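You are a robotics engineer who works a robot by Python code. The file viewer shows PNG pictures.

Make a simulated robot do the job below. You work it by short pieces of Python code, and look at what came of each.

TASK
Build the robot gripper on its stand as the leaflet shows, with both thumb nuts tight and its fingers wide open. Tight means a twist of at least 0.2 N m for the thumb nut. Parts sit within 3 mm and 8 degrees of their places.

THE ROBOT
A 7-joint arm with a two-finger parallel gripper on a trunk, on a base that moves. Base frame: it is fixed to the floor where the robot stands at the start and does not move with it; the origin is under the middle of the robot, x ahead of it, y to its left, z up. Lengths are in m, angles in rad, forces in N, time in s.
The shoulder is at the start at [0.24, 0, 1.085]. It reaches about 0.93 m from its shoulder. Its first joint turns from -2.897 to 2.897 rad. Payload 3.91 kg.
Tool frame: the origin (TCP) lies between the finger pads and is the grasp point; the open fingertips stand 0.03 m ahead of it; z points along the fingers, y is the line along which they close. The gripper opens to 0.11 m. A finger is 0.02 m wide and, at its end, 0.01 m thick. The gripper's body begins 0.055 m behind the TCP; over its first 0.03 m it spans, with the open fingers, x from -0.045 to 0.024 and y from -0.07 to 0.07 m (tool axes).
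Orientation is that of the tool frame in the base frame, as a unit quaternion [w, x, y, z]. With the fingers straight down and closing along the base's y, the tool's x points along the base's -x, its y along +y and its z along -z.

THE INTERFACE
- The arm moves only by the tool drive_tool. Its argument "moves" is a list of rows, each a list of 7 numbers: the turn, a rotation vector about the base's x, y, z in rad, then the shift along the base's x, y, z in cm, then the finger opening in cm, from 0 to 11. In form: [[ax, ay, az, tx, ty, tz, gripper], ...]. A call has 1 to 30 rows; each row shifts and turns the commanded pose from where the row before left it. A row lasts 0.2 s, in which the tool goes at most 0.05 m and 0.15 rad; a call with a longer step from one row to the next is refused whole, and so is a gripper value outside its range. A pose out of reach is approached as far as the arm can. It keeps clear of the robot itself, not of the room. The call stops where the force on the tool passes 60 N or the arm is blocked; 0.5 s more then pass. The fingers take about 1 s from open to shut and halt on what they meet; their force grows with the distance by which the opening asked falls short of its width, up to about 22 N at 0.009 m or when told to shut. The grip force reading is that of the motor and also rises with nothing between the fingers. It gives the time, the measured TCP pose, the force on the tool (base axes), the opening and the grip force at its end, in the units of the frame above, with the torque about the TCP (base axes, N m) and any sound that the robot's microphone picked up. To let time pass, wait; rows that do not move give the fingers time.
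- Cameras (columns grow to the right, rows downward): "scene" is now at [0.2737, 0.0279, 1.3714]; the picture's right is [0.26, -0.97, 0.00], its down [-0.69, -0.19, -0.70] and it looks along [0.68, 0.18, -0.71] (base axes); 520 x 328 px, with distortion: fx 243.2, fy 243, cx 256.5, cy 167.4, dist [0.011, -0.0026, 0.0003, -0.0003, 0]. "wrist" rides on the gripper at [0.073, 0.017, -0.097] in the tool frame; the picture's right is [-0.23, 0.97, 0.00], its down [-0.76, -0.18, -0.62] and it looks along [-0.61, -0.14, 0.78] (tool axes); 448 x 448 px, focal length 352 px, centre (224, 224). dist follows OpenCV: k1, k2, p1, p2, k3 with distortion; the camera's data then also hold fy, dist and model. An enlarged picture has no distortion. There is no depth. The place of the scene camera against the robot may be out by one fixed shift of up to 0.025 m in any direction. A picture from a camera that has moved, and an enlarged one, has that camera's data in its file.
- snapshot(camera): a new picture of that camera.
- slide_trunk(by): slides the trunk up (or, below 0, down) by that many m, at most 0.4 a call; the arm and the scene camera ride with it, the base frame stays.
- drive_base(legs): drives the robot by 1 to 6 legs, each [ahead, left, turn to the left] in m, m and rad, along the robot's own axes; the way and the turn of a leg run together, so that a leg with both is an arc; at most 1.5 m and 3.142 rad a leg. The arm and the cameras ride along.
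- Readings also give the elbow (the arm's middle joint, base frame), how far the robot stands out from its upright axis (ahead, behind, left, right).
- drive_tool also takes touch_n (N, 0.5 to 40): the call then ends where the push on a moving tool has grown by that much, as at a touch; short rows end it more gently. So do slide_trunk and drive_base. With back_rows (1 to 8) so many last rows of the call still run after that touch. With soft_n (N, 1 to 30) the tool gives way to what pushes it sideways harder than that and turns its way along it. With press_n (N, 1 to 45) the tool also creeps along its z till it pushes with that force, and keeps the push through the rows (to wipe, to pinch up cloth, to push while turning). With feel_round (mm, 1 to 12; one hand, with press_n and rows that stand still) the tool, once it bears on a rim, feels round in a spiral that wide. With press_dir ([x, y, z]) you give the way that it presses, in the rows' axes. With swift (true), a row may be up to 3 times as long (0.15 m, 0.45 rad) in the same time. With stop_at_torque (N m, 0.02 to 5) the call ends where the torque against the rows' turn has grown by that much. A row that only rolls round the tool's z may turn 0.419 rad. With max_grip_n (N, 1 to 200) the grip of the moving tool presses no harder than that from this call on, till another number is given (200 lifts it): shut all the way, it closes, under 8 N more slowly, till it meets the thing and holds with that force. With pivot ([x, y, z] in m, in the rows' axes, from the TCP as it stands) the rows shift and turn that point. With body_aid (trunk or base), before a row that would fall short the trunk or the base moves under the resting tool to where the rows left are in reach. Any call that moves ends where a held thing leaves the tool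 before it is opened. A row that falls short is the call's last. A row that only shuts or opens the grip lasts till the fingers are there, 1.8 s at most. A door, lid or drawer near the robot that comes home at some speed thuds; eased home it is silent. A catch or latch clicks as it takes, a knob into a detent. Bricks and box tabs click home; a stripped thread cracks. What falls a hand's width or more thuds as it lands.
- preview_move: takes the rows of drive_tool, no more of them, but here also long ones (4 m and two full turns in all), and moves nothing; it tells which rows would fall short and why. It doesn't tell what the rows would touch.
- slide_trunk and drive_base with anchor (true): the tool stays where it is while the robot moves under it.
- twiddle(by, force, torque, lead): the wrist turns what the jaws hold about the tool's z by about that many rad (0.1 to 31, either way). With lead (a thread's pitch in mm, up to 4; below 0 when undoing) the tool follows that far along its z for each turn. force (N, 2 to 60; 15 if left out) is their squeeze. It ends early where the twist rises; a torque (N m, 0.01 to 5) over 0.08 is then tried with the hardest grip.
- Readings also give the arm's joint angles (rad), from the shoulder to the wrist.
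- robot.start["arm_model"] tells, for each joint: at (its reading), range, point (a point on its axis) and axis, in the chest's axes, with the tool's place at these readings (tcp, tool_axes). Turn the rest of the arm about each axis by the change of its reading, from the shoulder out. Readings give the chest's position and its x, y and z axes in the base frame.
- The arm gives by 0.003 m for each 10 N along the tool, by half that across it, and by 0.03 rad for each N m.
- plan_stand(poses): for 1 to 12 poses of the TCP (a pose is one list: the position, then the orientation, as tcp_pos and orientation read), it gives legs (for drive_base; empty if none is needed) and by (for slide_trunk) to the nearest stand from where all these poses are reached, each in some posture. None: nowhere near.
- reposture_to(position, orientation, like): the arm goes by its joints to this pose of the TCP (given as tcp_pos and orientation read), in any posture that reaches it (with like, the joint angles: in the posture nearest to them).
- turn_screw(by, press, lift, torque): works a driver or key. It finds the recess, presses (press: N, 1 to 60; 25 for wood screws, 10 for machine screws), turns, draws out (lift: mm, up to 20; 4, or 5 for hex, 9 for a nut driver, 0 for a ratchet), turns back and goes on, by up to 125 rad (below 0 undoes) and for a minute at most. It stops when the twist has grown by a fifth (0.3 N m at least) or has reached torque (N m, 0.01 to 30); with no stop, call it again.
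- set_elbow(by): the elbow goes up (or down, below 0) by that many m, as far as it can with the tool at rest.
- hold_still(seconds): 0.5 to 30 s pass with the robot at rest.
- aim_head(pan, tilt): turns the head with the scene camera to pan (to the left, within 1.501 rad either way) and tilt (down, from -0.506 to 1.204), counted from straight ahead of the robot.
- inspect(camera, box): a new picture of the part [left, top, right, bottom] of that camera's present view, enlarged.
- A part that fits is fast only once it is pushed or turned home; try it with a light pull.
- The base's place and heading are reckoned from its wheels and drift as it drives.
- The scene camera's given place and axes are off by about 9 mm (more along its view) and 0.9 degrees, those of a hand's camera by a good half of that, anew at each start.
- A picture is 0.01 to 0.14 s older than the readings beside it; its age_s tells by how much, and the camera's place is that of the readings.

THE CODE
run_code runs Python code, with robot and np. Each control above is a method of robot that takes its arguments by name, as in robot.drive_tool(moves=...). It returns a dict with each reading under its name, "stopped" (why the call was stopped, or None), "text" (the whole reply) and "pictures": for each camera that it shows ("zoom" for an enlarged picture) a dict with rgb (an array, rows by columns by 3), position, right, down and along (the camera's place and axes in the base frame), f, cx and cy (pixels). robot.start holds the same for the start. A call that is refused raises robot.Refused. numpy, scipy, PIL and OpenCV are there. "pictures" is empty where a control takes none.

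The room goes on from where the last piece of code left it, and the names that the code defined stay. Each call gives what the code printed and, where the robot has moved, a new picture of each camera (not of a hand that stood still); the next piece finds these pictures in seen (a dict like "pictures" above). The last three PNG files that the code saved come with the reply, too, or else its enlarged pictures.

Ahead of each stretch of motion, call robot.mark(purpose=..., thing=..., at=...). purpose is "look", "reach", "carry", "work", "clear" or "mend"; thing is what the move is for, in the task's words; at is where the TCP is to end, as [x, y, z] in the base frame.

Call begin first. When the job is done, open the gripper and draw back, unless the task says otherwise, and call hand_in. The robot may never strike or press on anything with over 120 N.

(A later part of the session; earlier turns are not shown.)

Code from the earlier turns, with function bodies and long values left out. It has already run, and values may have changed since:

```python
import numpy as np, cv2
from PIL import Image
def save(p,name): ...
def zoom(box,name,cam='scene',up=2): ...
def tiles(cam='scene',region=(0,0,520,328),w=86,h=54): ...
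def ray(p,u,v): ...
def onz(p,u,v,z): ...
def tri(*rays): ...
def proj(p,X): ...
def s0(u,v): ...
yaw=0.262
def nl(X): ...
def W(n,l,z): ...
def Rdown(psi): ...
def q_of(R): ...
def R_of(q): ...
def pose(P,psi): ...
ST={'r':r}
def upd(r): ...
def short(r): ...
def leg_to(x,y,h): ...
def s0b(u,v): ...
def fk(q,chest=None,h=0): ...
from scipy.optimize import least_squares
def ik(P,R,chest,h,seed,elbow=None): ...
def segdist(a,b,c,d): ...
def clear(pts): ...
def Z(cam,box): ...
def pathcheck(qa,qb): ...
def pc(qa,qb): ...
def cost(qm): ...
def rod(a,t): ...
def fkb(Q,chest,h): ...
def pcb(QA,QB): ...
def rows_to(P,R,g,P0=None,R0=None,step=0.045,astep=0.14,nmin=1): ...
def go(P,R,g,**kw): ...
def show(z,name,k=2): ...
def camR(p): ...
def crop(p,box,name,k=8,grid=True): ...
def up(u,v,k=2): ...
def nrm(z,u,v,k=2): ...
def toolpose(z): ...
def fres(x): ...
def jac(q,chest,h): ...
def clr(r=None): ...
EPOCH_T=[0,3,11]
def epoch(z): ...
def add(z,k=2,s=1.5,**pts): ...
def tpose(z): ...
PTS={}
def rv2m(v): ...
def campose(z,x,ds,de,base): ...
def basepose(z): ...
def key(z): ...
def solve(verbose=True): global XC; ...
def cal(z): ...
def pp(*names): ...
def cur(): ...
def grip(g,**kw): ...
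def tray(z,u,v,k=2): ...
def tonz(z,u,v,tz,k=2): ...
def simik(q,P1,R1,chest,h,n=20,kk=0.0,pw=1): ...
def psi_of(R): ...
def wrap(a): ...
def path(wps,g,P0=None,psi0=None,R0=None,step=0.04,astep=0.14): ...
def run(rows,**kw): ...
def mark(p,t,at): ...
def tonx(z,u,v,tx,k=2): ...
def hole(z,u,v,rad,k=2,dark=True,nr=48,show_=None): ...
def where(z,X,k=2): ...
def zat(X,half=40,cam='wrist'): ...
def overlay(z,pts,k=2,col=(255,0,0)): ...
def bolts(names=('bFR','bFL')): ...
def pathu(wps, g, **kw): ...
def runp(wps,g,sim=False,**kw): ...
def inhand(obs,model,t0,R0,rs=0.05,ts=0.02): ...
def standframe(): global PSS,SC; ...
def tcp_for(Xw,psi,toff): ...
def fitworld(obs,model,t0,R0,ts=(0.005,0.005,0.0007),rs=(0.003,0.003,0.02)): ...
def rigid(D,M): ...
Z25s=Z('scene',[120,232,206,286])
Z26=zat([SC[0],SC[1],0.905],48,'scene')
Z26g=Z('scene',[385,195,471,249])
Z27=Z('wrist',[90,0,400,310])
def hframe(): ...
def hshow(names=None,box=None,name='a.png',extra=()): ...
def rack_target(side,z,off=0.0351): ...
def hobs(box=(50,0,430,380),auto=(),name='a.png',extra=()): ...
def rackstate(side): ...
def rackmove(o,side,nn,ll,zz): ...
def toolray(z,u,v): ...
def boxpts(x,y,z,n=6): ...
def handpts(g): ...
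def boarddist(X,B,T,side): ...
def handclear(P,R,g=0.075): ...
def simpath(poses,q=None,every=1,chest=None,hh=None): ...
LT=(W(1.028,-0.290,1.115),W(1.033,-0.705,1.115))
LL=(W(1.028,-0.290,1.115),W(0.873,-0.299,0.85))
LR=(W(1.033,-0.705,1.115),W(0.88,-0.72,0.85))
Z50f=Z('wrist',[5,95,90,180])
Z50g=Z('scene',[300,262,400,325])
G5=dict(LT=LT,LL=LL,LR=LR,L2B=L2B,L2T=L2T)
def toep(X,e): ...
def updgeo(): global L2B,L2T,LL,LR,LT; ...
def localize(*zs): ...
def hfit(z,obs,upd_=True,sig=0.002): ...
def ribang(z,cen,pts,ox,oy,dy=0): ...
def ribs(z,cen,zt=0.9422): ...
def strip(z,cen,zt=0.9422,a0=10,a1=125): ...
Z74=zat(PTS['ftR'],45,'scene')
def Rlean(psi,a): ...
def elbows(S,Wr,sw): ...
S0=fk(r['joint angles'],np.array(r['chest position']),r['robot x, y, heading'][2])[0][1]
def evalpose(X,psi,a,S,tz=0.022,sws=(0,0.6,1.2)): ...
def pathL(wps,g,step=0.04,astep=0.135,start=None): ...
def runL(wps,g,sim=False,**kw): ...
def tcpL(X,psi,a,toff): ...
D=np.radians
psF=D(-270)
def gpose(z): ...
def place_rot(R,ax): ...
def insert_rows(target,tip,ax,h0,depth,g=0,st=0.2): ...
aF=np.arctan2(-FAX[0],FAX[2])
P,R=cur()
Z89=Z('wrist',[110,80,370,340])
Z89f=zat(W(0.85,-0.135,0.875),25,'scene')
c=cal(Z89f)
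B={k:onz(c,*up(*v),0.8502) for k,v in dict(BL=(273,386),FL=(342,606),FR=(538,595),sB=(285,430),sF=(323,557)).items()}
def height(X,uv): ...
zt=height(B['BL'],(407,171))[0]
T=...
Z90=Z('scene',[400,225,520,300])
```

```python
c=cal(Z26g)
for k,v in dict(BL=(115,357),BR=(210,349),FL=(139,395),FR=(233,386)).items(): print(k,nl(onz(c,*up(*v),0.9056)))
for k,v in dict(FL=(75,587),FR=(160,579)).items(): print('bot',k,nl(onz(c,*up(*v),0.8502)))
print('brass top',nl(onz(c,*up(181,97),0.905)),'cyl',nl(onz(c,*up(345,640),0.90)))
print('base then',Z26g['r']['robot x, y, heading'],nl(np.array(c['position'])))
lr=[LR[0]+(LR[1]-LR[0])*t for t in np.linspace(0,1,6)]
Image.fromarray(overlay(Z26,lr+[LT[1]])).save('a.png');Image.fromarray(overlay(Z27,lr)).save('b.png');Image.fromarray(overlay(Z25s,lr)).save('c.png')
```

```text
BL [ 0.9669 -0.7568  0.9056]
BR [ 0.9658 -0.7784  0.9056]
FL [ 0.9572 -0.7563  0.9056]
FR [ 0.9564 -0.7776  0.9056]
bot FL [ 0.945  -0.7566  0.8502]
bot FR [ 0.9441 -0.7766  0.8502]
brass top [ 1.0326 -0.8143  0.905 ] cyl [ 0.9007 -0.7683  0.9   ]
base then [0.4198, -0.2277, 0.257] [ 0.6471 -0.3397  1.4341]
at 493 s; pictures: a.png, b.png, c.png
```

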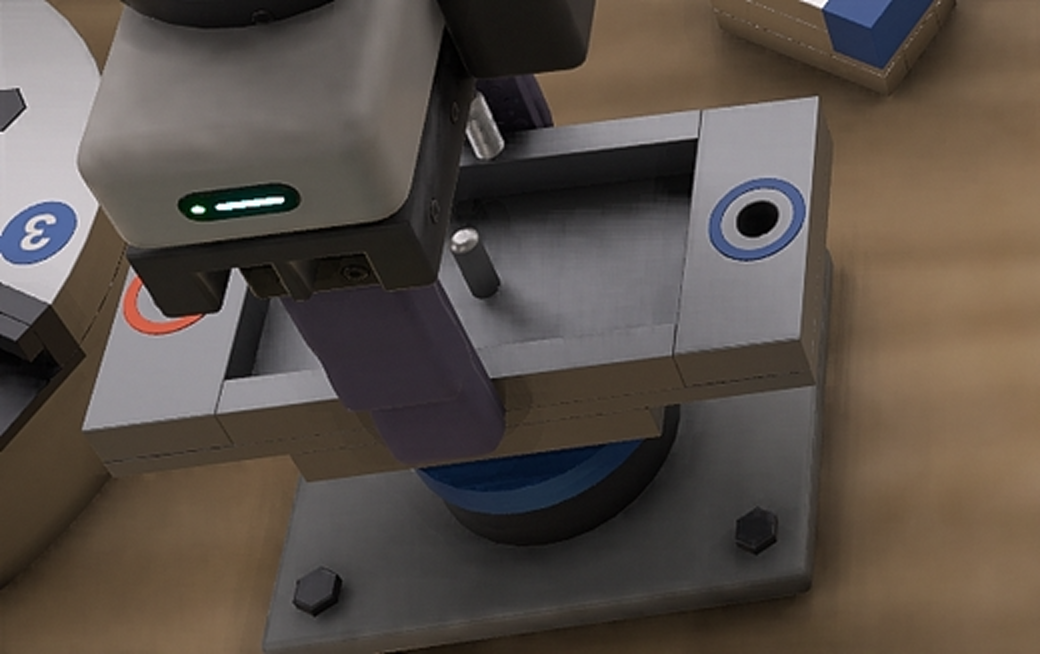

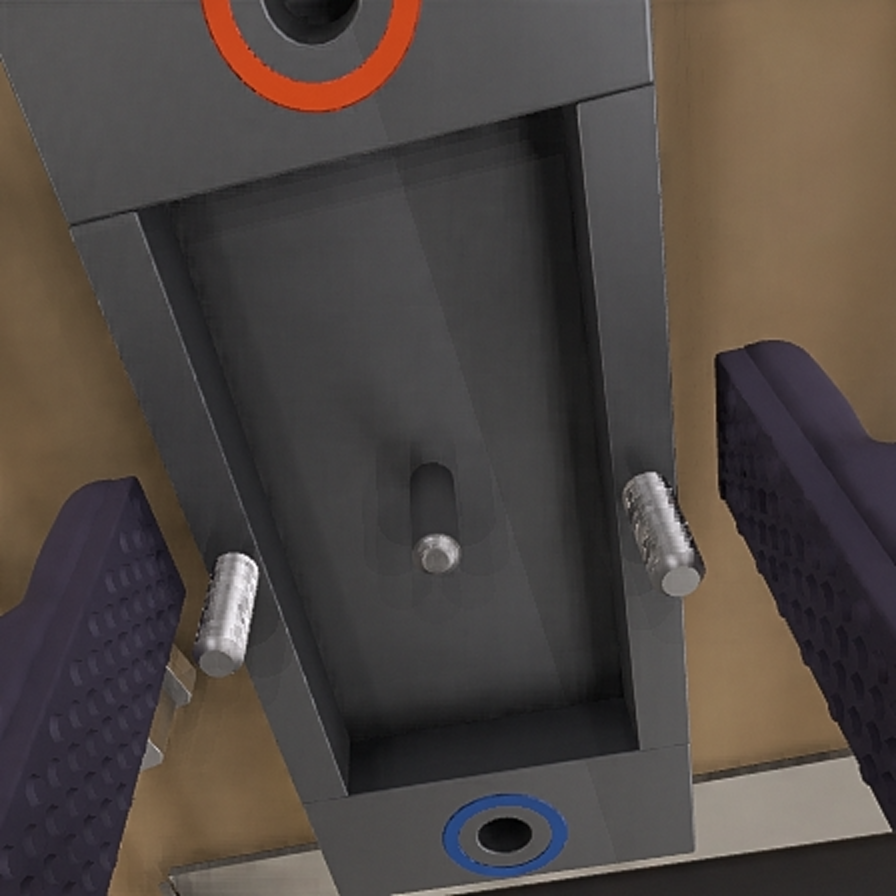

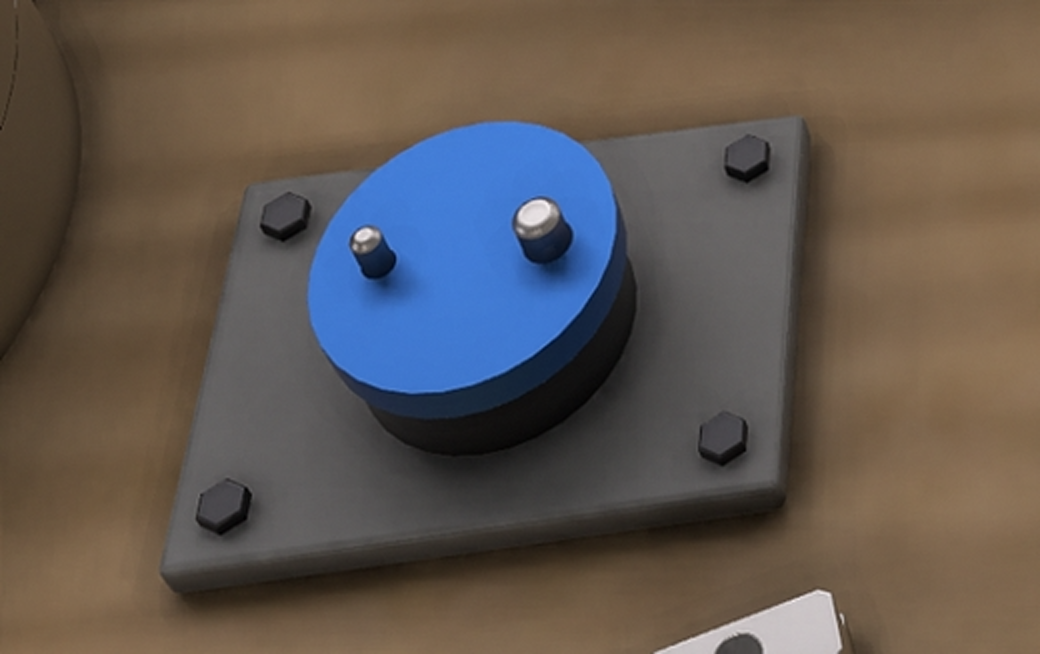

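```python
hc_,hy_=hframe()
postR=hc_+rv2m([0,0,yaw+hy_])@[0,-0.0346,0];postL=hc_+rv2m([0,0,yaw+hy_])@[0,0.0346,0];print(nl(postR),nl(postL))
for ad in (0,8,12,16):
    print(ad,[evalpose(np.r_[postR[:2],z],D(-270),D(ad),S0,tz=0.018)[2:] for z in (0.9725,0.99,1.03)],evalpose(W(0.847,-0.1256,0.8936),D(-185),D(ad),S0,tz=0.018))
F1c=W(0.8457,-0.1255,0.8502)
P,R=cur();a1=D(12);ps1=D(-185)
Pg1=tcpL(W(0.847,-0.1256,0.8936),ps1,a1,[0,0,0.018]);print(nl(Pg1))
wps=[(P+[0,0.003,0.035],psF,aF),(W(0.93,-0.17,1.0),D(-240),D(17)),(W(0.86,-0.132,0.985),D(-198),D(13)),(Pg1+[0,0,0.04],ps1,a1)]
rows=runL(wps,3.8,sim=1)
```

```text
[ 0.9785 -0.194   0.9202] [ 0.9785 -0.1248  0.9202]
0 [([np.float64(0.133), np.float64(0.133), np.float64(0.133)], np.float64(0.176), np.float64(0.027)), ([np.float64(0.145), np.float64(0.145), np.float64(0.145)], np.float64(0.184), np.float64(0.036)), ([np.float64(0.174), np.float64(0.174), np.float64(0.174)], np.float64(0.202), np.float64(0.056))] (array([ 0.847, -0.126,  1.117]), np.float64(0.351), [np.float64(0.228), np.float64(0.228), np.float64(0.228)], np.float64(0.25), np.float64(0.116))
8 [([np.float64(0.156), np.float64(0.156), np.float64(0.156)], np.float64(0.173), np.float64(0.036)), ([np.float64(0.165), np.float64(0.165), np.float64(0.165)], np.float64(0.181), np.float64(0.044)), ([np.float64(0.191), np.float64(0.191), np.float64(0.191)], np.float64(0.199), np.float64(0.065))] (array([ 0.816, -0.123,  1.114]), np.float64(0.329), [np.float64(0.249), np.float64(0.249), np.float64(0.249)], np.float64(0.271), np.float64(0.123))
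12 [([np.float64(0.167), np.float64(0.167), np.float64(0.167)], np.float64(0.171), np.float64(0.043)), ([np.float64(0.176), np.float64(0.176), np.float64(0.176)], np.float64(0.179), np.float64(0.05)), ([np.float64(0.2), np.float64(0.2), np.float64(0.2)], np.float64(0.198), np.float64(0.071))] (array([ 0.801, -0.122,  1.112]), np.float64(0.319), [np.float64(0.259), np.float64(0.259), np.float64(0.259)], np.float64(0.281), np.float64(0.127))
16 [([np.float64(0.178), np.float64(0.178), np.float64(0.178)], np.float64(0.17), np.float64(0.05)), ([np.float64(0.186), np.float64(0.186), np.float64(0.186)], np.float64(0.178), np.float64(0.057)), ([np.float64(0.208), np.float64(0.208), np.float64(0.208)], np.float64(0.196), np.float64(0.078))] (array([ 0.786, -0.12 ,  1.108]), np.float64(0.31), [np.float64(0.268), np.float64(0.268), np.float64(0.268)], np.float64(0.283), np.float64(0.13))
[ 0.8433 -0.1253  0.9112]
[ 1.61  1.78 -1.65  2.   -1.77  1.55  1.96] el [ 0.63 -0.22  1.24] tcp [ 0.979 -0.205  0.994] [0.409 0.181 0.088] hand L/main 0.165 0.052
[ 1.67  1.78 -1.62  2.07 -1.76  1.52  1.84] el [ 0.61 -0.22  1.24] tcp [ 0.966 -0.194  0.998] [0.427 0.195 0.097] hand L/main 0.171 0.061
[ 1.73  1.77 -1.6   2.13 -1.75  1.48  1.72] el [ 0.59 -0.22  1.23] tcp [ 0.954 -0.185  0.999] [0.444 0.207 0.106] hand L/main 0.18 0.07
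[ 1.78  1.76 -1.58  2.18 -1.73  1.45  1.59] el [ 0.57 -0.22  1.23] tcp [ 0.941 -0.177  1.   ] [0.459 0.219 0.116] hand L/main 0.191 0.079
[ 1.84  1.75 -1.56  2.23 -1.72  1.43  1.45] el [ 0.55 -0.22  1.23] tcp [ 0.928 -0.169  1.   ] [0.473 0.23  0.127] hand L/main 0.2 0.089
[ 1.89  1.74 -1.55  2.28 -1.7   1.41  1.31] el [ 0.53 -0.22  1.22] tcp [ 0.915 -0.161  0.999] [0.485 0.242 0.137] hand L/main 0.212 0.1
[ 1.94  1.72 -1.54  2.32 -1.68  1.39  1.16] el [ 0.52 -0.21  1.22] tcp [ 0.901 -0.153  0.998] [0.496 0.253 0.148] hand L/main 0.226 0.106
[ 1.99  1.7  -1.53  2.35 -1.66  1.37  1.02] el [ 0.5  -0.21  1.21] tcp [ 0.888 -0.146  0.995] [0.506 0.262 0.159] hand L/main 0.24 0.113
[ 2.04  1.69 -1.53  2.38 -1.64  1.36  0.86] el [ 0.48 -0.21  1.21] tcp [ 0.875 -0.139  0.991] [0.515 0.271 0.169] hand L/main 0.254 0.119
[ 2.08  1.67 -1.53  2.41 -1.63  1.35  0.71] el [ 0.47 -0.2   1.2 ] tcp [ 0.863 -0.134  0.987] [0.522 0.277 0.178] hand L/main 0.268 0.124
[ 2.11  1.65 -1.56  2.43 -1.63  1.33  0.55] el [ 0.46 -0.2   1.19] tcp [ 0.853 -0.129  0.975] [0.526 0.279 0.184] hand L/main 0.28 0.127
[ 2.14  1.62 -1.63  2.44 -1.67  1.31  0.4 ] el [ 0.45 -0.19  1.18] tcp [ 0.843 -0.125  0.951] [0.528 0.274 0.186] hand L/main 0.289 0.128
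worst-case forearm [0.165 0.181 0.195 0.207 0.219 0.23  0.242 0.253 0.262 0.271 0.277 0.279
 0.274]
12 would fall short: row 11 (row 11: the arm would meet the robot's body; short by 0.016 m and 0.14 rad; the last pose is in reach with the trunk moved by -0.05 m; with body_aid the robot looks for a place from which the rows are in reach)
at 493 s; pictures: scene, wrist
```

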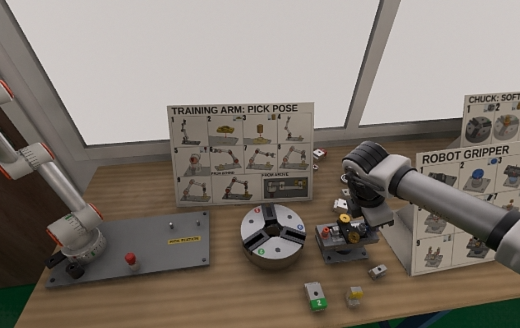

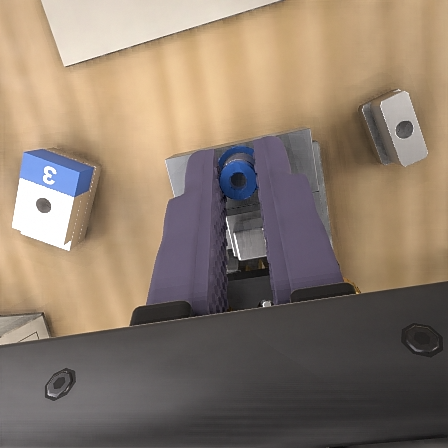

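```python
wps=[(P+[0,0.003,0.035],psF,aF),(W(0.94,-0.175,1.002),D(-246),D(18)),(W(0.895,-0.15,1.0),D(-218),D(14))]
rows,poses=pathL(wps,3.8);print(len(rows),robot.preview_move(moves=rows)['text'])
q=simpath(poses,every=100)
r=ST['r'];ch=np.array(r['chest position']);bx,by,bh=r['robot x, y, heading']
tgt=W(0.35,-0.31,0);dB=np.r_[tgt[:2]-[bx,by],0];print(dB)
Pa,Ra=poses[-1]
for s in np.linspace(0,1,13)[1:]:
    q=simik(q,Pa,Ra,ch+dB*s,bh,n=3,kk=0)[-1];pts,_=fk(q,ch+dB*s,bh);print(np.round(q,2),np.round(nl(pts[3]),2),np.array(clear(pts)),round(np.linalg.norm(pts[5]-pts[1]),3))
chN=ch+dB
# then: finger 1, right post, finger 2, left post
def simfrom(q,start,wps,every=3):
    rows,poses=pathL(wps,0,start=start);print('--',len(rows));return simpath(poses,q=q,every=every,chest=chN,hh=bh)
q=simfrom(q,wps[-1],[(Pg1+[0,0,0.045],ps1,a1),(Pg1,ps1,a1)])
PpR=tcpL(np.r_[postR[:2],0.9725],D(-270),a1,[0,0,0.018])
q=simfrom(q,(Pg1,ps1,a1),[(Pg1+[0,0,0.06],ps1,a1),(W(0.90,-0.15,1.02),D(-225),a1),(PpR+[0,0,0.03],D(-270),a1),(PpR,D(-270),a1)])
a2=D(-20);Pg2=tcpL(W(0.958,-0.767,0.8936),D(-272.5),a2,[0,0,0.018]);print(nl(Pg2))
q=simfrom(q,(PpR,D(-270),a1),[(PpR+[0,0,0.04],D(-270),a1),(W(0.88,-0.21,1.04),D(-270),D(8)),(W(0.84,-0.34,1.04),D(-270),D(0)),(W(0.84,-0.68,1.03),D(-270),D(-12)),(W(0.90,-0.785,1.0),D(-272),D(-19)),(Pg2+[0,0,0.05],D(-272.5),a2),(Pg2,D(-272.5),a2)],every=2)
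```

```text
8 every row is in reach
[ 1.61  1.78 -1.65  2.   -1.77  1.55  1.96] el [ 0.63 -0.22  1.24] tcp [ 0.979 -0.205  0.994] [0.409 0.18  0.088] hand L/main 0.165 0.051
[ 1.97  1.71 -1.52  2.32 -1.65  1.39  1.05] el [ 0.51 -0.21  1.22] tcp [ 0.895 -0.15   1.   ] [0.501 0.256 0.154] hand L/main 0.235 0.109
[ 0.0885 -0.432   0.    ]
[ 1.92  1.72 -1.51  2.4  -1.65  1.4   1.17] [ 0.52 -0.25  1.22] [0.483 0.256 0.154] 0.328
[ 1.86  1.73 -1.5   2.46 -1.65  1.42  1.29] [ 0.54 -0.29  1.22] [0.463 0.256 0.154] 0.307
[ 1.78  1.75 -1.5   2.51 -1.65  1.43  1.43] [ 0.57 -0.33  1.23] [0.442 0.256 0.154] 0.29
[ 1.68  1.76 -1.49  2.55 -1.65  1.45  1.57] [ 0.6  -0.37  1.23] [0.421 0.256 0.154] 0.276
[ 1.56  1.83 -1.51  2.56 -1.62  1.42  1.7 ] [ 0.64 -0.4   1.26] [0.404 0.251 0.151] 0.273
[ 1.43  1.99 -1.55  2.56 -1.56  1.29  1.84] [ 0.68 -0.41  1.31] [0.4   0.248 0.15 ] 0.273
[ 1.29  2.16 -1.61  2.56 -1.49  1.13  1.96] [ 0.71 -0.4   1.36] [0.399 0.248 0.154] 0.273
[ 1.15  2.16 -1.6   2.56 -1.48  1.18  2.09] [ 0.75 -0.42  1.36] [0.376 0.249 0.153] 0.273
[ 1.    2.16 -1.62  2.54 -1.47  1.2   2.2 ] [ 0.78 -0.43  1.36] [0.352 0.246 0.154] 0.279
[ 0.85  2.16 -1.64  2.5  -1.45  1.22  2.29] [ 0.81 -0.44  1.36] [0.33  0.24  0.154] 0.294
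[ 0.71  2.16 -1.67  2.44 -1.42  1.24  2.36] [ 0.84 -0.44  1.36] [0.313 0.234 0.154] 0.313
[ 0.57  2.15 -1.7   2.38 -1.4   1.26  2.42] [ 0.86 -0.44  1.36] [0.297 0.228 0.154] 0.334
-- 6
[ 0.58  2.1  -1.66  2.41 -1.44  1.29  2.35] el [ 0.87 -0.45  1.34] tcp [ 0.884 -0.145  0.999] [0.281 0.229 0.162] hand L/main 0.249 0.114
[ 0.55  1.95 -1.64  2.5  -1.58  1.34  2.13] el [ 0.89 -0.45  1.29] tcp [ 0.85  -0.128  0.98 ] [0.23  0.219 0.186] hand L/main 0.287 0.129
[ 0.48  1.8  -1.84  2.51 -1.84  1.34  2.15] el [ 0.91 -0.44  1.24] tcp [ 0.843 -0.125  0.911] [0.17  0.169 0.18 ] hand L/main 0.281 0.121
-- 14
[ 0.52  1.83 -1.71  2.52 -1.71  1.38  2.11] el [ 0.9  -0.45  1.25] tcp [ 0.843 -0.125  0.949] [0.187 0.187 0.186] hand L/main 0.288 0.127
[ 0.58  1.87 -1.52  2.44 -1.5   1.51  2.25] el [ 0.89 -0.47  1.27] tcp [ 0.867 -0.135  1.009] [0.211 0.21  0.18 ] hand L/main 0.274 0.128
[ 0.61  1.88 -1.52  2.34 -1.44  1.56  2.5 ] el [ 0.89 -0.48  1.27] tcp [ 0.899 -0.149  1.02 ] [0.217 0.201 0.156] hand L/main 0.239 0.115
[ 0.63  1.88 -1.56  2.22 -1.4   1.59  2.73] el [ 0.88 -0.48  1.27] tcp [ 0.936 -0.168  1.02 ] [0.22  0.179 0.127] hand L/main 0.202 0.082
[ 0.65  1.89 -1.6   2.07 -1.35  1.6   2.94] el [ 0.88 -0.49  1.28] tcp [ 0.976 -0.189  1.02 ] [0.223 0.153 0.102] hand L/main 0.172 0.057
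[ 0.64  1.86 -1.67  2.07 -1.4   1.56  2.97] el [ 0.88 -0.49  1.26] tcp [ 0.979 -0.19   0.99 ] [0.21  0.131 0.103] hand L/main 0.157 0.043
[ 0.9577 -0.7732  0.9105]
-- 22
[ 0.66  1.91 -1.59  2.06 -1.32  1.6   2.95] el [ 0.87 -0.49  1.28] tcp [ 0.979 -0.19   1.03 ] [0.23  0.159 0.1  ] hand L/main 0.174 0.06
[ 0.78  2.16 -1.58  2.3  -1.14  1.34  3.  ] el [ 0.82 -0.5   1.36] tcp [ 0.902 -0.199  1.04 ] [0.327 0.214 0.117] hand L/main 0.247 0.078
[ 1.12  2.06 -1.42  2.49 -1.17  1.35  2.92] el [ 0.75 -0.58  1.34] tcp [ 0.862 -0.262  1.04 ] [0.356 0.216 0.111] hand L/main 0.299 0.049
[ 1.49  1.96 -1.35  2.57 -1.17  1.36  2.65] el [ 0.65 -0.64  1.31] tcp [ 0.842 -0.339  1.041] [0.41  0.229 0.133] hand L/main 0.352 0.065
[ 1.8   1.91 -1.36  2.54 -1.17  1.37  2.31] el [ 0.54 -0.65  1.29] tcp [ 0.826 -0.417  1.039] [0.41  0.243 0.186] hand L/main 0.409 0.077
[ 1.96  1.8  -1.39  2.41 -1.2   1.47  2.03] el [ 0.48 -0.65  1.25] tcp [ 0.821 -0.496  1.038] [0.41  0.247 0.212] hand L/main 0.467 0.08
[ 2.01  1.74 -1.44  2.21 -1.22  1.55  1.78] el [ 0.47 -0.65  1.23] tcp [ 0.824 -0.576  1.035] [0.41  0.243 0.196] hand L/main 0.525 0.076
[ 1.98  1.71 -1.48  1.95 -1.22  1.6   1.56] el [ 0.48 -0.65  1.22] tcp [ 0.835 -0.655  1.032] [0.41  0.232 0.143] hand L/main 0.584 0.065
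[ 1.86  1.68 -1.54  1.62 -1.2   1.66  1.35] el [ 0.52 -0.66  1.21] tcp [ 0.856 -0.731  1.022] [0.41  0.223 0.11 ] hand L/main 0.639 0.044
[ 1.66  1.64 -1.59  1.23 -1.19  1.7   1.2 ] el [ 0.59 -0.67  1.19] tcp [ 0.904 -0.786  0.998] [0.41  0.215 0.093] hand L/main 0.669 0.055
[ 1.52  1.58 -1.64  1.11 -1.2   1.63  1.21] el [ 0.64 -0.67  1.16] tcp [ 0.958 -0.773  0.95 ] [0.37  0.163 0.064] hand L/main 0.638 0.037
[ 1.51  1.53 -1.68  1.1  -1.23  1.58  1.18] el [ 0.64 -0.67  1.14] tcp [ 0.958 -0.773  0.911] [0.358 0.151 0.07 ] hand L/main 0.635 0.036
at 493 s; pictures: scene, wrist
```

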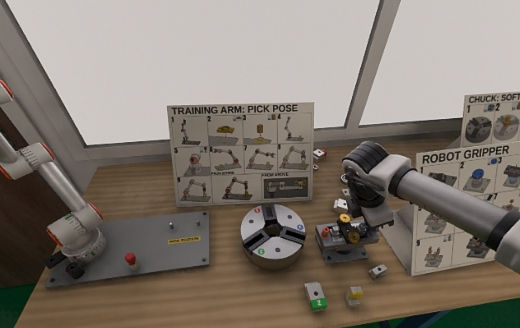

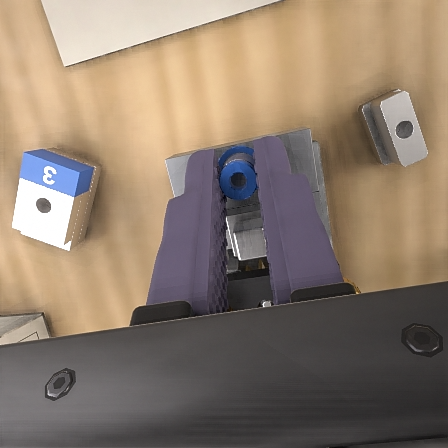

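```python
for ad in (0,4,8):
    a=D(ad);Pg=tcpL(W(0.847,-0.1256,0.8936),ps1,a,[0,0,0.018])
    w=[(P+[0,0.003,0.035],psF,aF),(W(0.93,-0.17,1.0),D(-240),D(10)),(W(0.86,-0.132,0.985),D(-198),a),(Pg+[0,0,0.04],ps1,a),(Pg,ps1,a)]
    rows,poses=pathL(w,3.8);print(ad,len(rows),robot.preview_move(moves=rows)['text']);simpath(poses,every=100)
```

```text
0 14 every row is in reach
[ 1.61  1.78 -1.65  1.99 -1.77  1.55  1.96] el [ 0.63 -0.22  1.23] tcp [ 0.979 -0.205  0.993] [0.409 0.18  0.088] hand L/main 0.165 0.051
[ 1.98  1.6  -1.73  2.32 -1.66  1.44  0.44] el [ 0.5  -0.21  1.17] tcp [ 0.847 -0.126  0.912] [0.487 0.228 0.178] hand L/main 0.25 0.116
4 14 every row is in reach
[ 1.61  1.78 -1.65  1.99 -1.77  1.55  1.96] el [ 0.63 -0.22  1.23] tcp [ 0.979 -0.205  0.993] [0.408 0.18  0.088] hand L/main 0.165 0.051
[ 2.03  1.58 -1.73  2.36 -1.7   1.39  0.43] el [ 0.48 -0.21  1.16] tcp [ 0.846 -0.125  0.912] [0.498 0.239 0.179] hand L/main 0.26 0.12
8 14 would fall short: row 13 (row 13: the arm would meet the robot's body; short by 0.027 m and 0.105 rad; another posture of the arm reaches the last pose; with body_aid the robot looks for a place from which the rows are in reach)
[ 1.61  1.78 -1.65  1.99 -1.77  1.55  1.96] el [ 0.63 -0.22  1.23] tcp [ 0.979 -0.205  0.993] [0.408 0.179 0.088] hand L/main 0.165 0.051
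[ 2.08  1.57 -1.73  2.39 -1.75  1.34  0.42] el [ 0.47 -0.2   1.16] tcp [ 0.845 -0.125  0.911] [0.509 0.249 0.179] hand L/main 0.271 0.122
at 493 s; pictures: scene, wrist
```

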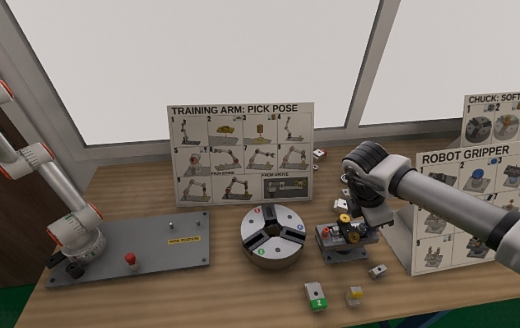

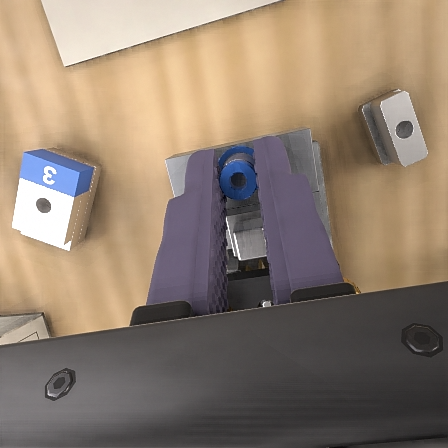

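```python
Z91=Z('scene',[330,130,450,206])
cam=[P+R.apply([x,y,z]) for x in (0.055,0.097) for y in (-0.005,0.042) for z in (-0.135,-0.098)]
ll=[LL[0]+(LL[1]-LL[0])*t for t in np.linspace(0,1,9)]
Image.fromarray(overlay(Z91,cam+ll)).save('a.png')
Pz,Rz_=gpose(Z74);cam=[Pz+Rz_.apply([x,y,z]) for x in (0.055,0.097) for y in (-0.005,0.042) for z in (-0.135,-0.098)]
Image.fromarray(overlay(Z74,cam)).save('b.png')
```

```text
at 493 s; pictures: a.png, b.png
```

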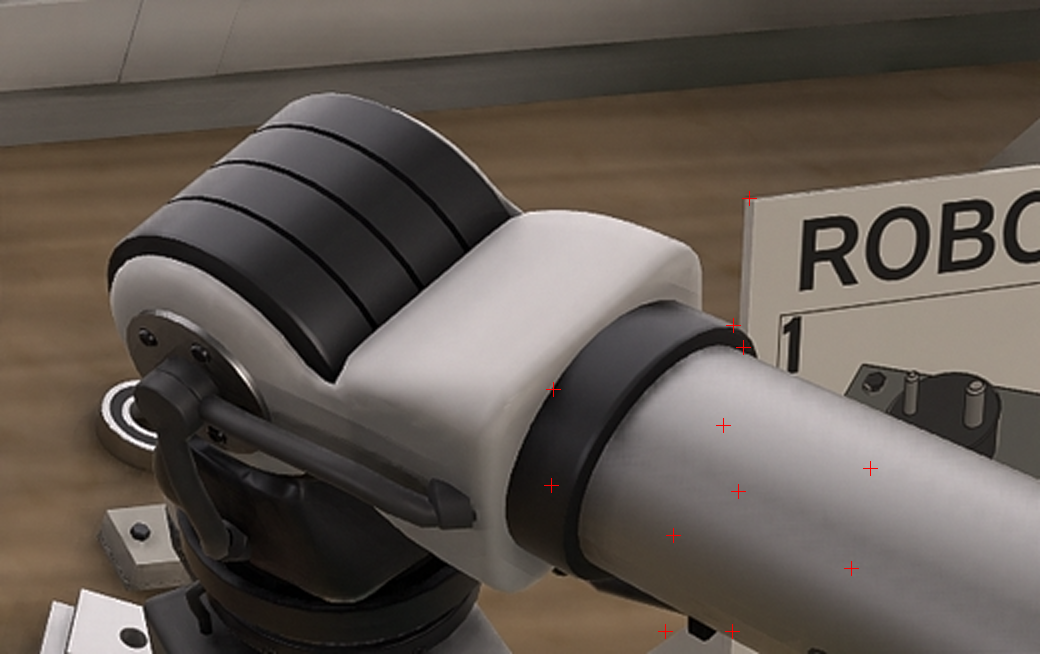

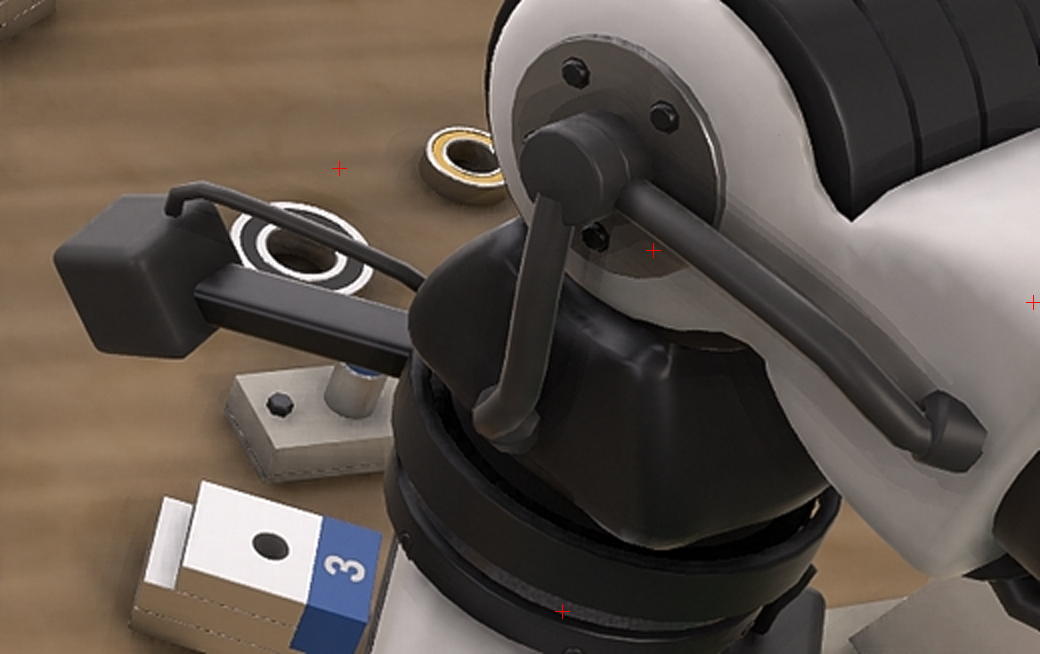

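```python
Pz,Rz_=np.array(Z74['r']['tcp_pos']),R_of(Z74['r']['orientation']);cam=[Pz+Rz_.apply([x,y,z]) for x in (0.055,0.097) for y in (-0.005,0.042) for z in (-0.135,-0.098)]
Image.fromarray(overlay(Z74,cam+[Pz+Rz_.apply([0.073,0.017,-0.097])])).save('b.png');print([np.round(where(Z74,x)) for x in cam])
```

```text
[array([290., 317.]), array([239., 459.]), array([341., 157.]), array([291., 298.]), array([ 53., 241.]), array([ 14., 382.]), array([117.,  89.]), array([ 78., 230.])]
at 493 s; pictures: b.png
```

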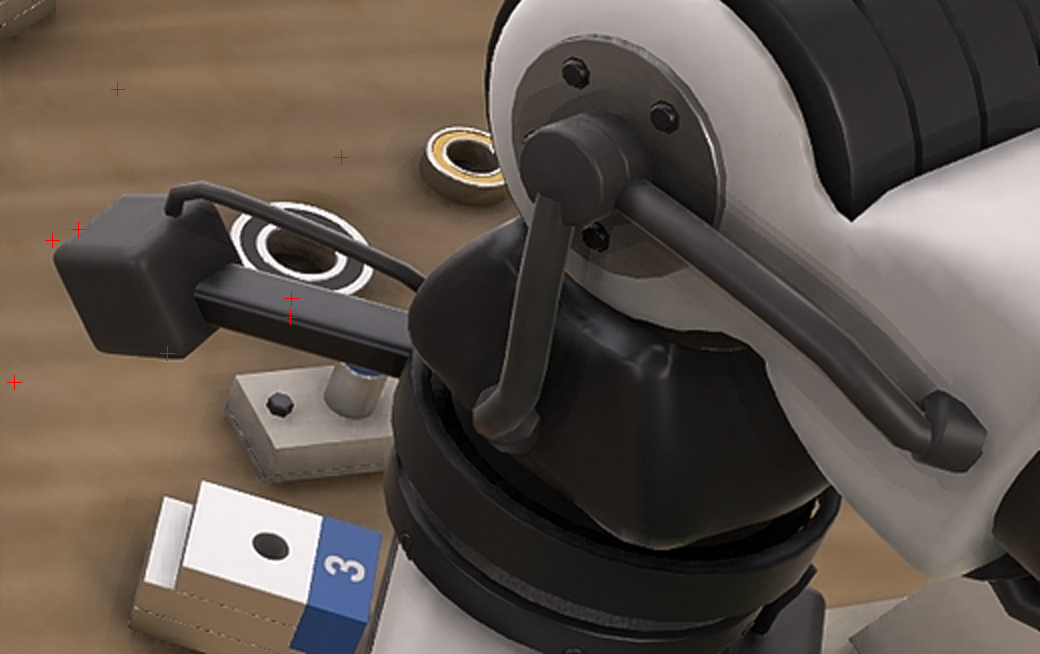

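```python
mark('clear','blue fitting',P+[0,0,0.035])
r=run([[0,0,0,0,0,-0.16,0],[0,0,0,0,0,0,2.6]])
P,R=cur();a1=0
Pg1=tcpL(W(0.847,-0.1256,0.8936),ps1,a1,[0,0,0.018])
wps=[(P+[0,0,0.035],psF,aF),(W(0.93,-0.17,1.0),D(-240),D(12)),(W(0.86,-0.132,0.985),D(-198),D(2)),(Pg1+[0,0,0.038],ps1,a1)]
mark('reach','finger (first)',Pg1)
r=runL(wps,[2.6]*2+[3.8])
Z92=zat(W(0.847,-0.1256,0.885),70);show(Z92,'a.png')
Z92s=zat(PTS['HAx'],45,'scene');show(Z92s,'b.png')
```

```text
t 494.2 stop: None | tcp [0.999  0.0509 0.9564] nl [ 0.9781 -0.2096  0.9564] q [0.115, 0.779, -0.598, 0.15] F [-0.1, 0.2, 0.7] M [0.0, 0.0, -0.01] grip 0.026 0.0
   joints [1.6, 1.733, -1.723, 1.986, -1.834, 1.513, 1.986] elbow [ 0.6367 -0.2216  1.217 ] base [0.3298, 0.2232, 0.264] trunk [-0.678, 0.004]
   >> joints allow a turn about the tool's z of: [1.047, -4.189]
   clear [0.397 0.165 0.09 ]
t 497.3 stop: None | tcp [0.8494 0.0983 0.9495] nl [ 0.8459 -0.1251  0.9495] q [0.0, 0.996, 0.091, -0.001] F [-0.4, -0.6, -0.5] M [-0.01, 0.02, 0.01] grip 0.038 0.1
   joints [1.988, 1.667, -1.639, 2.339, -1.55, 1.457, 0.429] elbow [ 0.4992 -0.2143  1.1939] base [0.3298, 0.2232, 0.264] trunk [-0.678, 0.004]
   >> joints allow a turn about the tool's z of: [2.443, -3.316]
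   clear [0.5   0.243 0.186]
at 497 s; pictures: scene, wrist, a.png, b.png
```

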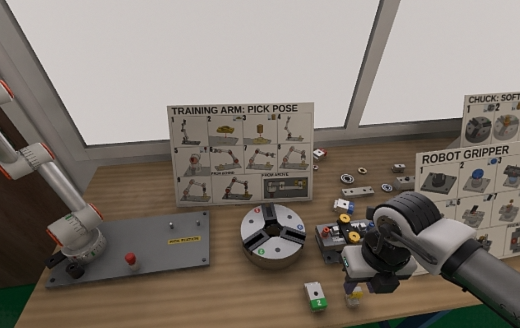

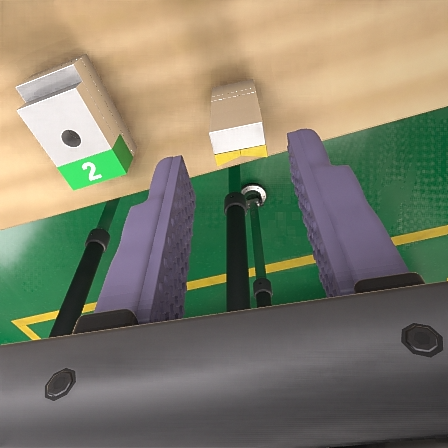

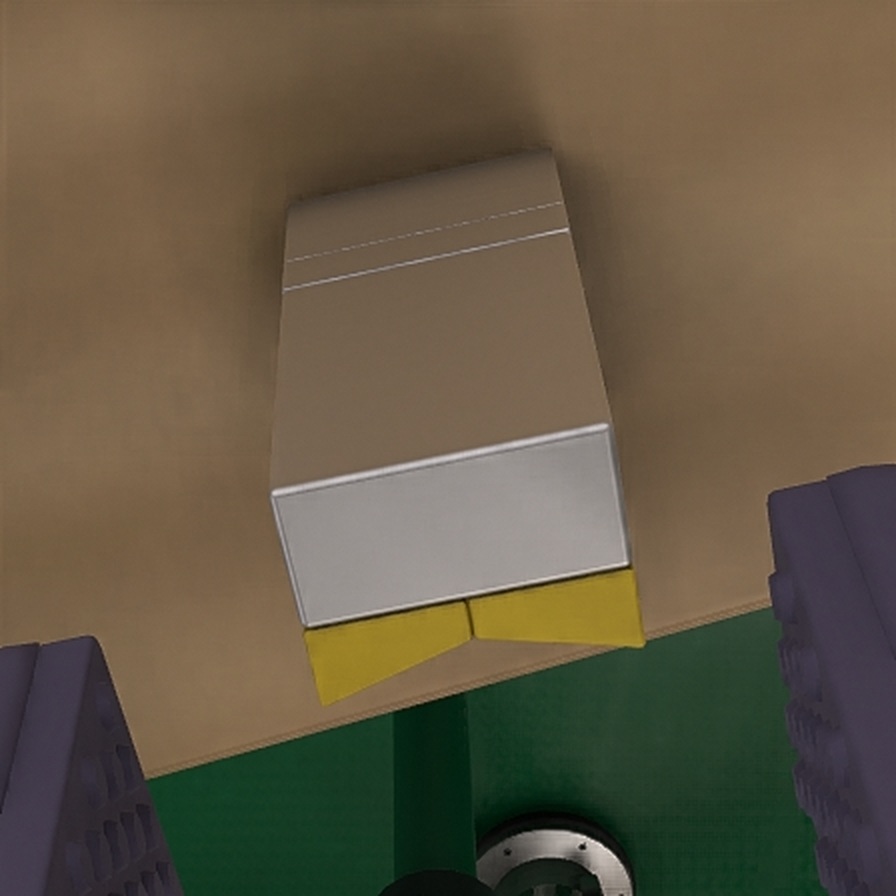

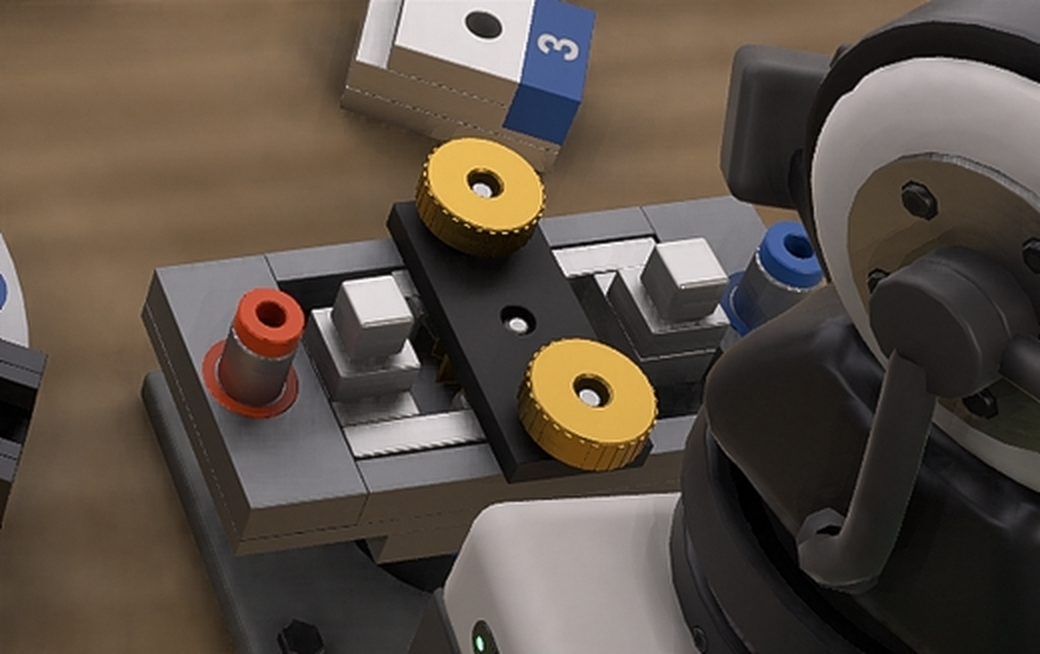

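```python
def fmodel(d):
    w,f,H,t,h1,h2,p,s1,s2=d;M={}
    for sn,sy in (('m',-1),('p',1)):
        M['tb'+sn]=[-f,sy*w,H];M['tf'+sn]=[-f+t,sy*w,H];M['pd'+sn]=[-f+t+p,sy*w,H]
        for hn,h in (('0',0),('1',h1),('2',h2)): M['b'+hn+sn]=[-f,sy*w,h];M['f'+hn+sn]=[f,sy*w,h]
        M['sb'+sn]=[-s1,sy*w,h1];M['sf'+sn]=[s2,sy*w,h1]
    return {k:np.array(v,float) for k,v in M.items()}
FO=[(Z92,dict(tbm=(271,492),tbp=(608,424),tfm=(304,629),tfp=(632,567),pdm=(323,707),pdp=(645,646),b2m=(283,290),b2p=(569,229),b1m=(286,262),b1p=(565,202),b0p=(553,149))),
    (Z89f,dict(tbm=(407,171),tbp=(613,162),tfm=(440,270),tfp=(648,261),pdm=(458,332),pdp=(672,322),b2m=(318,315),f2m=(385,534),f2p=(591,524),b1m=(303,340),f1m=(370,555),f1p=(578,546),b0m=(273,386),f0m=(342,606),f0p=(538,595),sbm=(316,380),sfm=(356,508))),
    (Z50f,dict(tbm=(385,427),tbp=(515,686),tfm=(262,444),tfp=(398,703),pdm=(184,456),pdp=(325,716),b2m=(566,235),f2m=(312,273),b2p=(679,480),b1m=(593,206),b1p=(702,449),b0m=(648,145),b0p=(757,382),sbm=(540,213),sfm=(398,235)))]
print(epoch(Z50f),epoch(Z92))
def ff(x):
    M=fmodel(x[3:12]);e=[]
    for i,(z,ob) in enumerate(FO):
        c=cal(z);off=x[12+3*i:15+3*i]
        for k,uv in ob.items(): e+=list((proj(c,rv2m([0,0,x[2]])@M[k]+[x[0],x[1],0.850]+off)[0]*2-uv)/1.5)
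    return np.r_[e,x[12:15]/0.0005,x[15:18]/0.001,x[18:21]/0.001]
x0=np.r_[F1c[:2],yaw+D(175),0.0108,0.0108,0.0555,0.01,0.0126,0.019,0.006,0.0063,0.0063,np.zeros(9)]
s=least_squares(ff,x0,x_scale=1e-3);xf=s.x;print(nl(np.r_[xf[:2],0.85]),np.degrees(xf[2]-yaw),np.round(xf[3:]*1000,2),np.sqrt(np.mean(s.fun**2)),np.abs(s.fun).max())
FM=fmodel(xf[3:12]);F1=np.r_[xf[:2],0.85]+xf[12:15];print(nl(F1))
```

```text
6 6
[ 0.845  -0.1257  0.85  ] 174.48647886003673 [10.82 10.9  55.43  9.72 13.46 19.49  5.95  6.47  6.1  -0.35 -0.03  0.33
  0.85  0.17 -0.25  0.56 -0.06  0.28] 0.7614514597392772 2.5765215426149553
[ 0.8447 -0.1256  0.8503]
at 497 s; pictures: none, as the robot has not moved
```

```python
ps1=xf[2]-yaw-2*np.pi;print(np.degrees(ps1))
Pg1=F1+rv2m([0,0,xf[2]])@[-0.0014,0,0];Pg1[2]=0.912
rows,_=pathL([(Pg1,ps1,0)],3.8,step=0.016);print(robot.preview_move(moves=rows)['text'])
r=runL([(Pg1,ps1,0)],3.8,step=0.016)
Z93=Z('wrist',[160,80,320,240]);Image.fromarray(overlay(Z93,[F1+rv2m([0,0,xf[2]])@FM[k] for k in ('tbm','tbp','tfm','tfp','b2m','b2p','b0m','b0p')])).save('a.png')
P,R=cur();print(R.inv().apply(F1-P)*1000)
```

```text
-185.51352113996327
every row is in reach
t 498.2 stop: None | tcp [0.8507 0.0984 0.9114] nl [ 0.8472 -0.1253  0.9114] q [0.001, 0.997, 0.082, 0.002] F [-0.3, 0.4, 0.0] M [0.02, 0.02, 0.03] grip 0.038 0.0
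   joints [1.981, 1.604, -1.742, 2.328, -1.669, 1.421, 0.452] elbow [ 0.5008 -0.2154  1.1717] base [0.3298, 0.2232, 0.264] trunk [-0.678, 0.004]
   >> joints allow a turn about the tool's z of: [2.618, -3.316]
   clear [0.489 0.229 0.179]
[-3.5156  0.2811 60.5203]
at 498 s; pictures: scene, wrist, a.png
```

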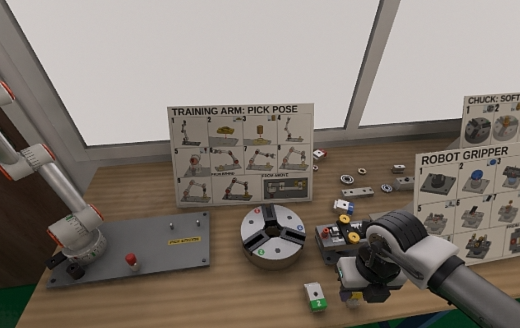

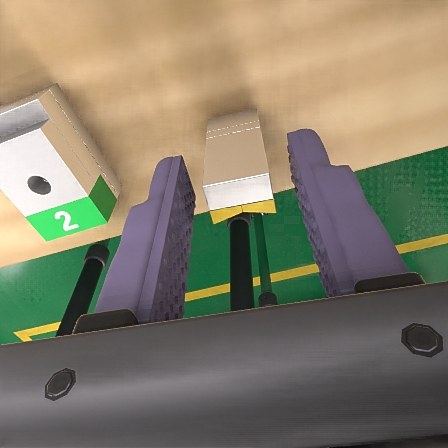

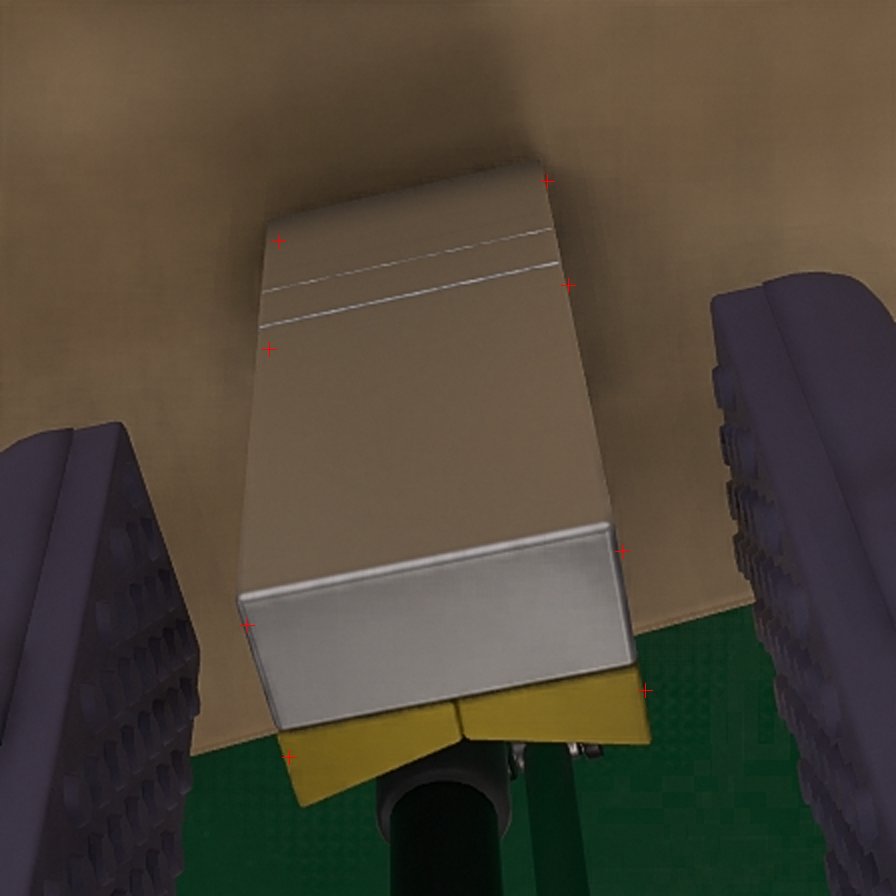

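```python
r=grip(0)
Z94=Z('wrist',[160,80,320,240])
mark('carry','finger (first)',np.r_[postR[:2],0.991])
r=run([[0,0,0,0,0,v,0] for v in (0.4,1,2,3)])
Z95=Z('wrist',[160,80,320,240]);show(Z94,'a.png');show(Z95,'b.png')
```

```text
t 499.2 stop: None | tcp [0.8507 0.0984 0.9114] nl [ 0.8472 -0.1253  0.9114] q [0.001, 0.997, 0.082, 0.002] F [0.2, -0.2, 0.0] M [0.0, 0.0, -0.01] grip 0.0212 22.5
   joints [1.981, 1.604, -1.742, 2.328, -1.669, 1.419, 0.452] elbow [ 0.5008 -0.2154  1.1717] base [0.3298, 0.2232, 0.264] trunk [-0.678, 0.004]
   >> mean force: [-0.12, -0.03, 0.06]
   >> joints allow a turn about the tool's z of: [2.618, -3.316]
t 500.5 stop: None | tcp [0.8517 0.0978 0.9755] nl [ 0.848  -0.1261  0.9755] q [0.0, 0.997, 0.082, 0.002] F [-0.3, 0.4, -0.5] M [-0.02, -0.02, 0.01] grip 0.0212 22.1
   joints [1.998, 1.684, -1.573, 2.337, -1.492, 1.485, 0.435] elbow [ 0.4945 -0.211   1.2058] base [0.3298, 0.2232, 0.264] trunk [-0.678, 0.004]
   >> joints allow a turn about the tool's z of: [2.443, -3.316]
   clear [0.505 0.251 0.19 ]
at 500 s; pictures: scene, wrist, a.png, b.png
```

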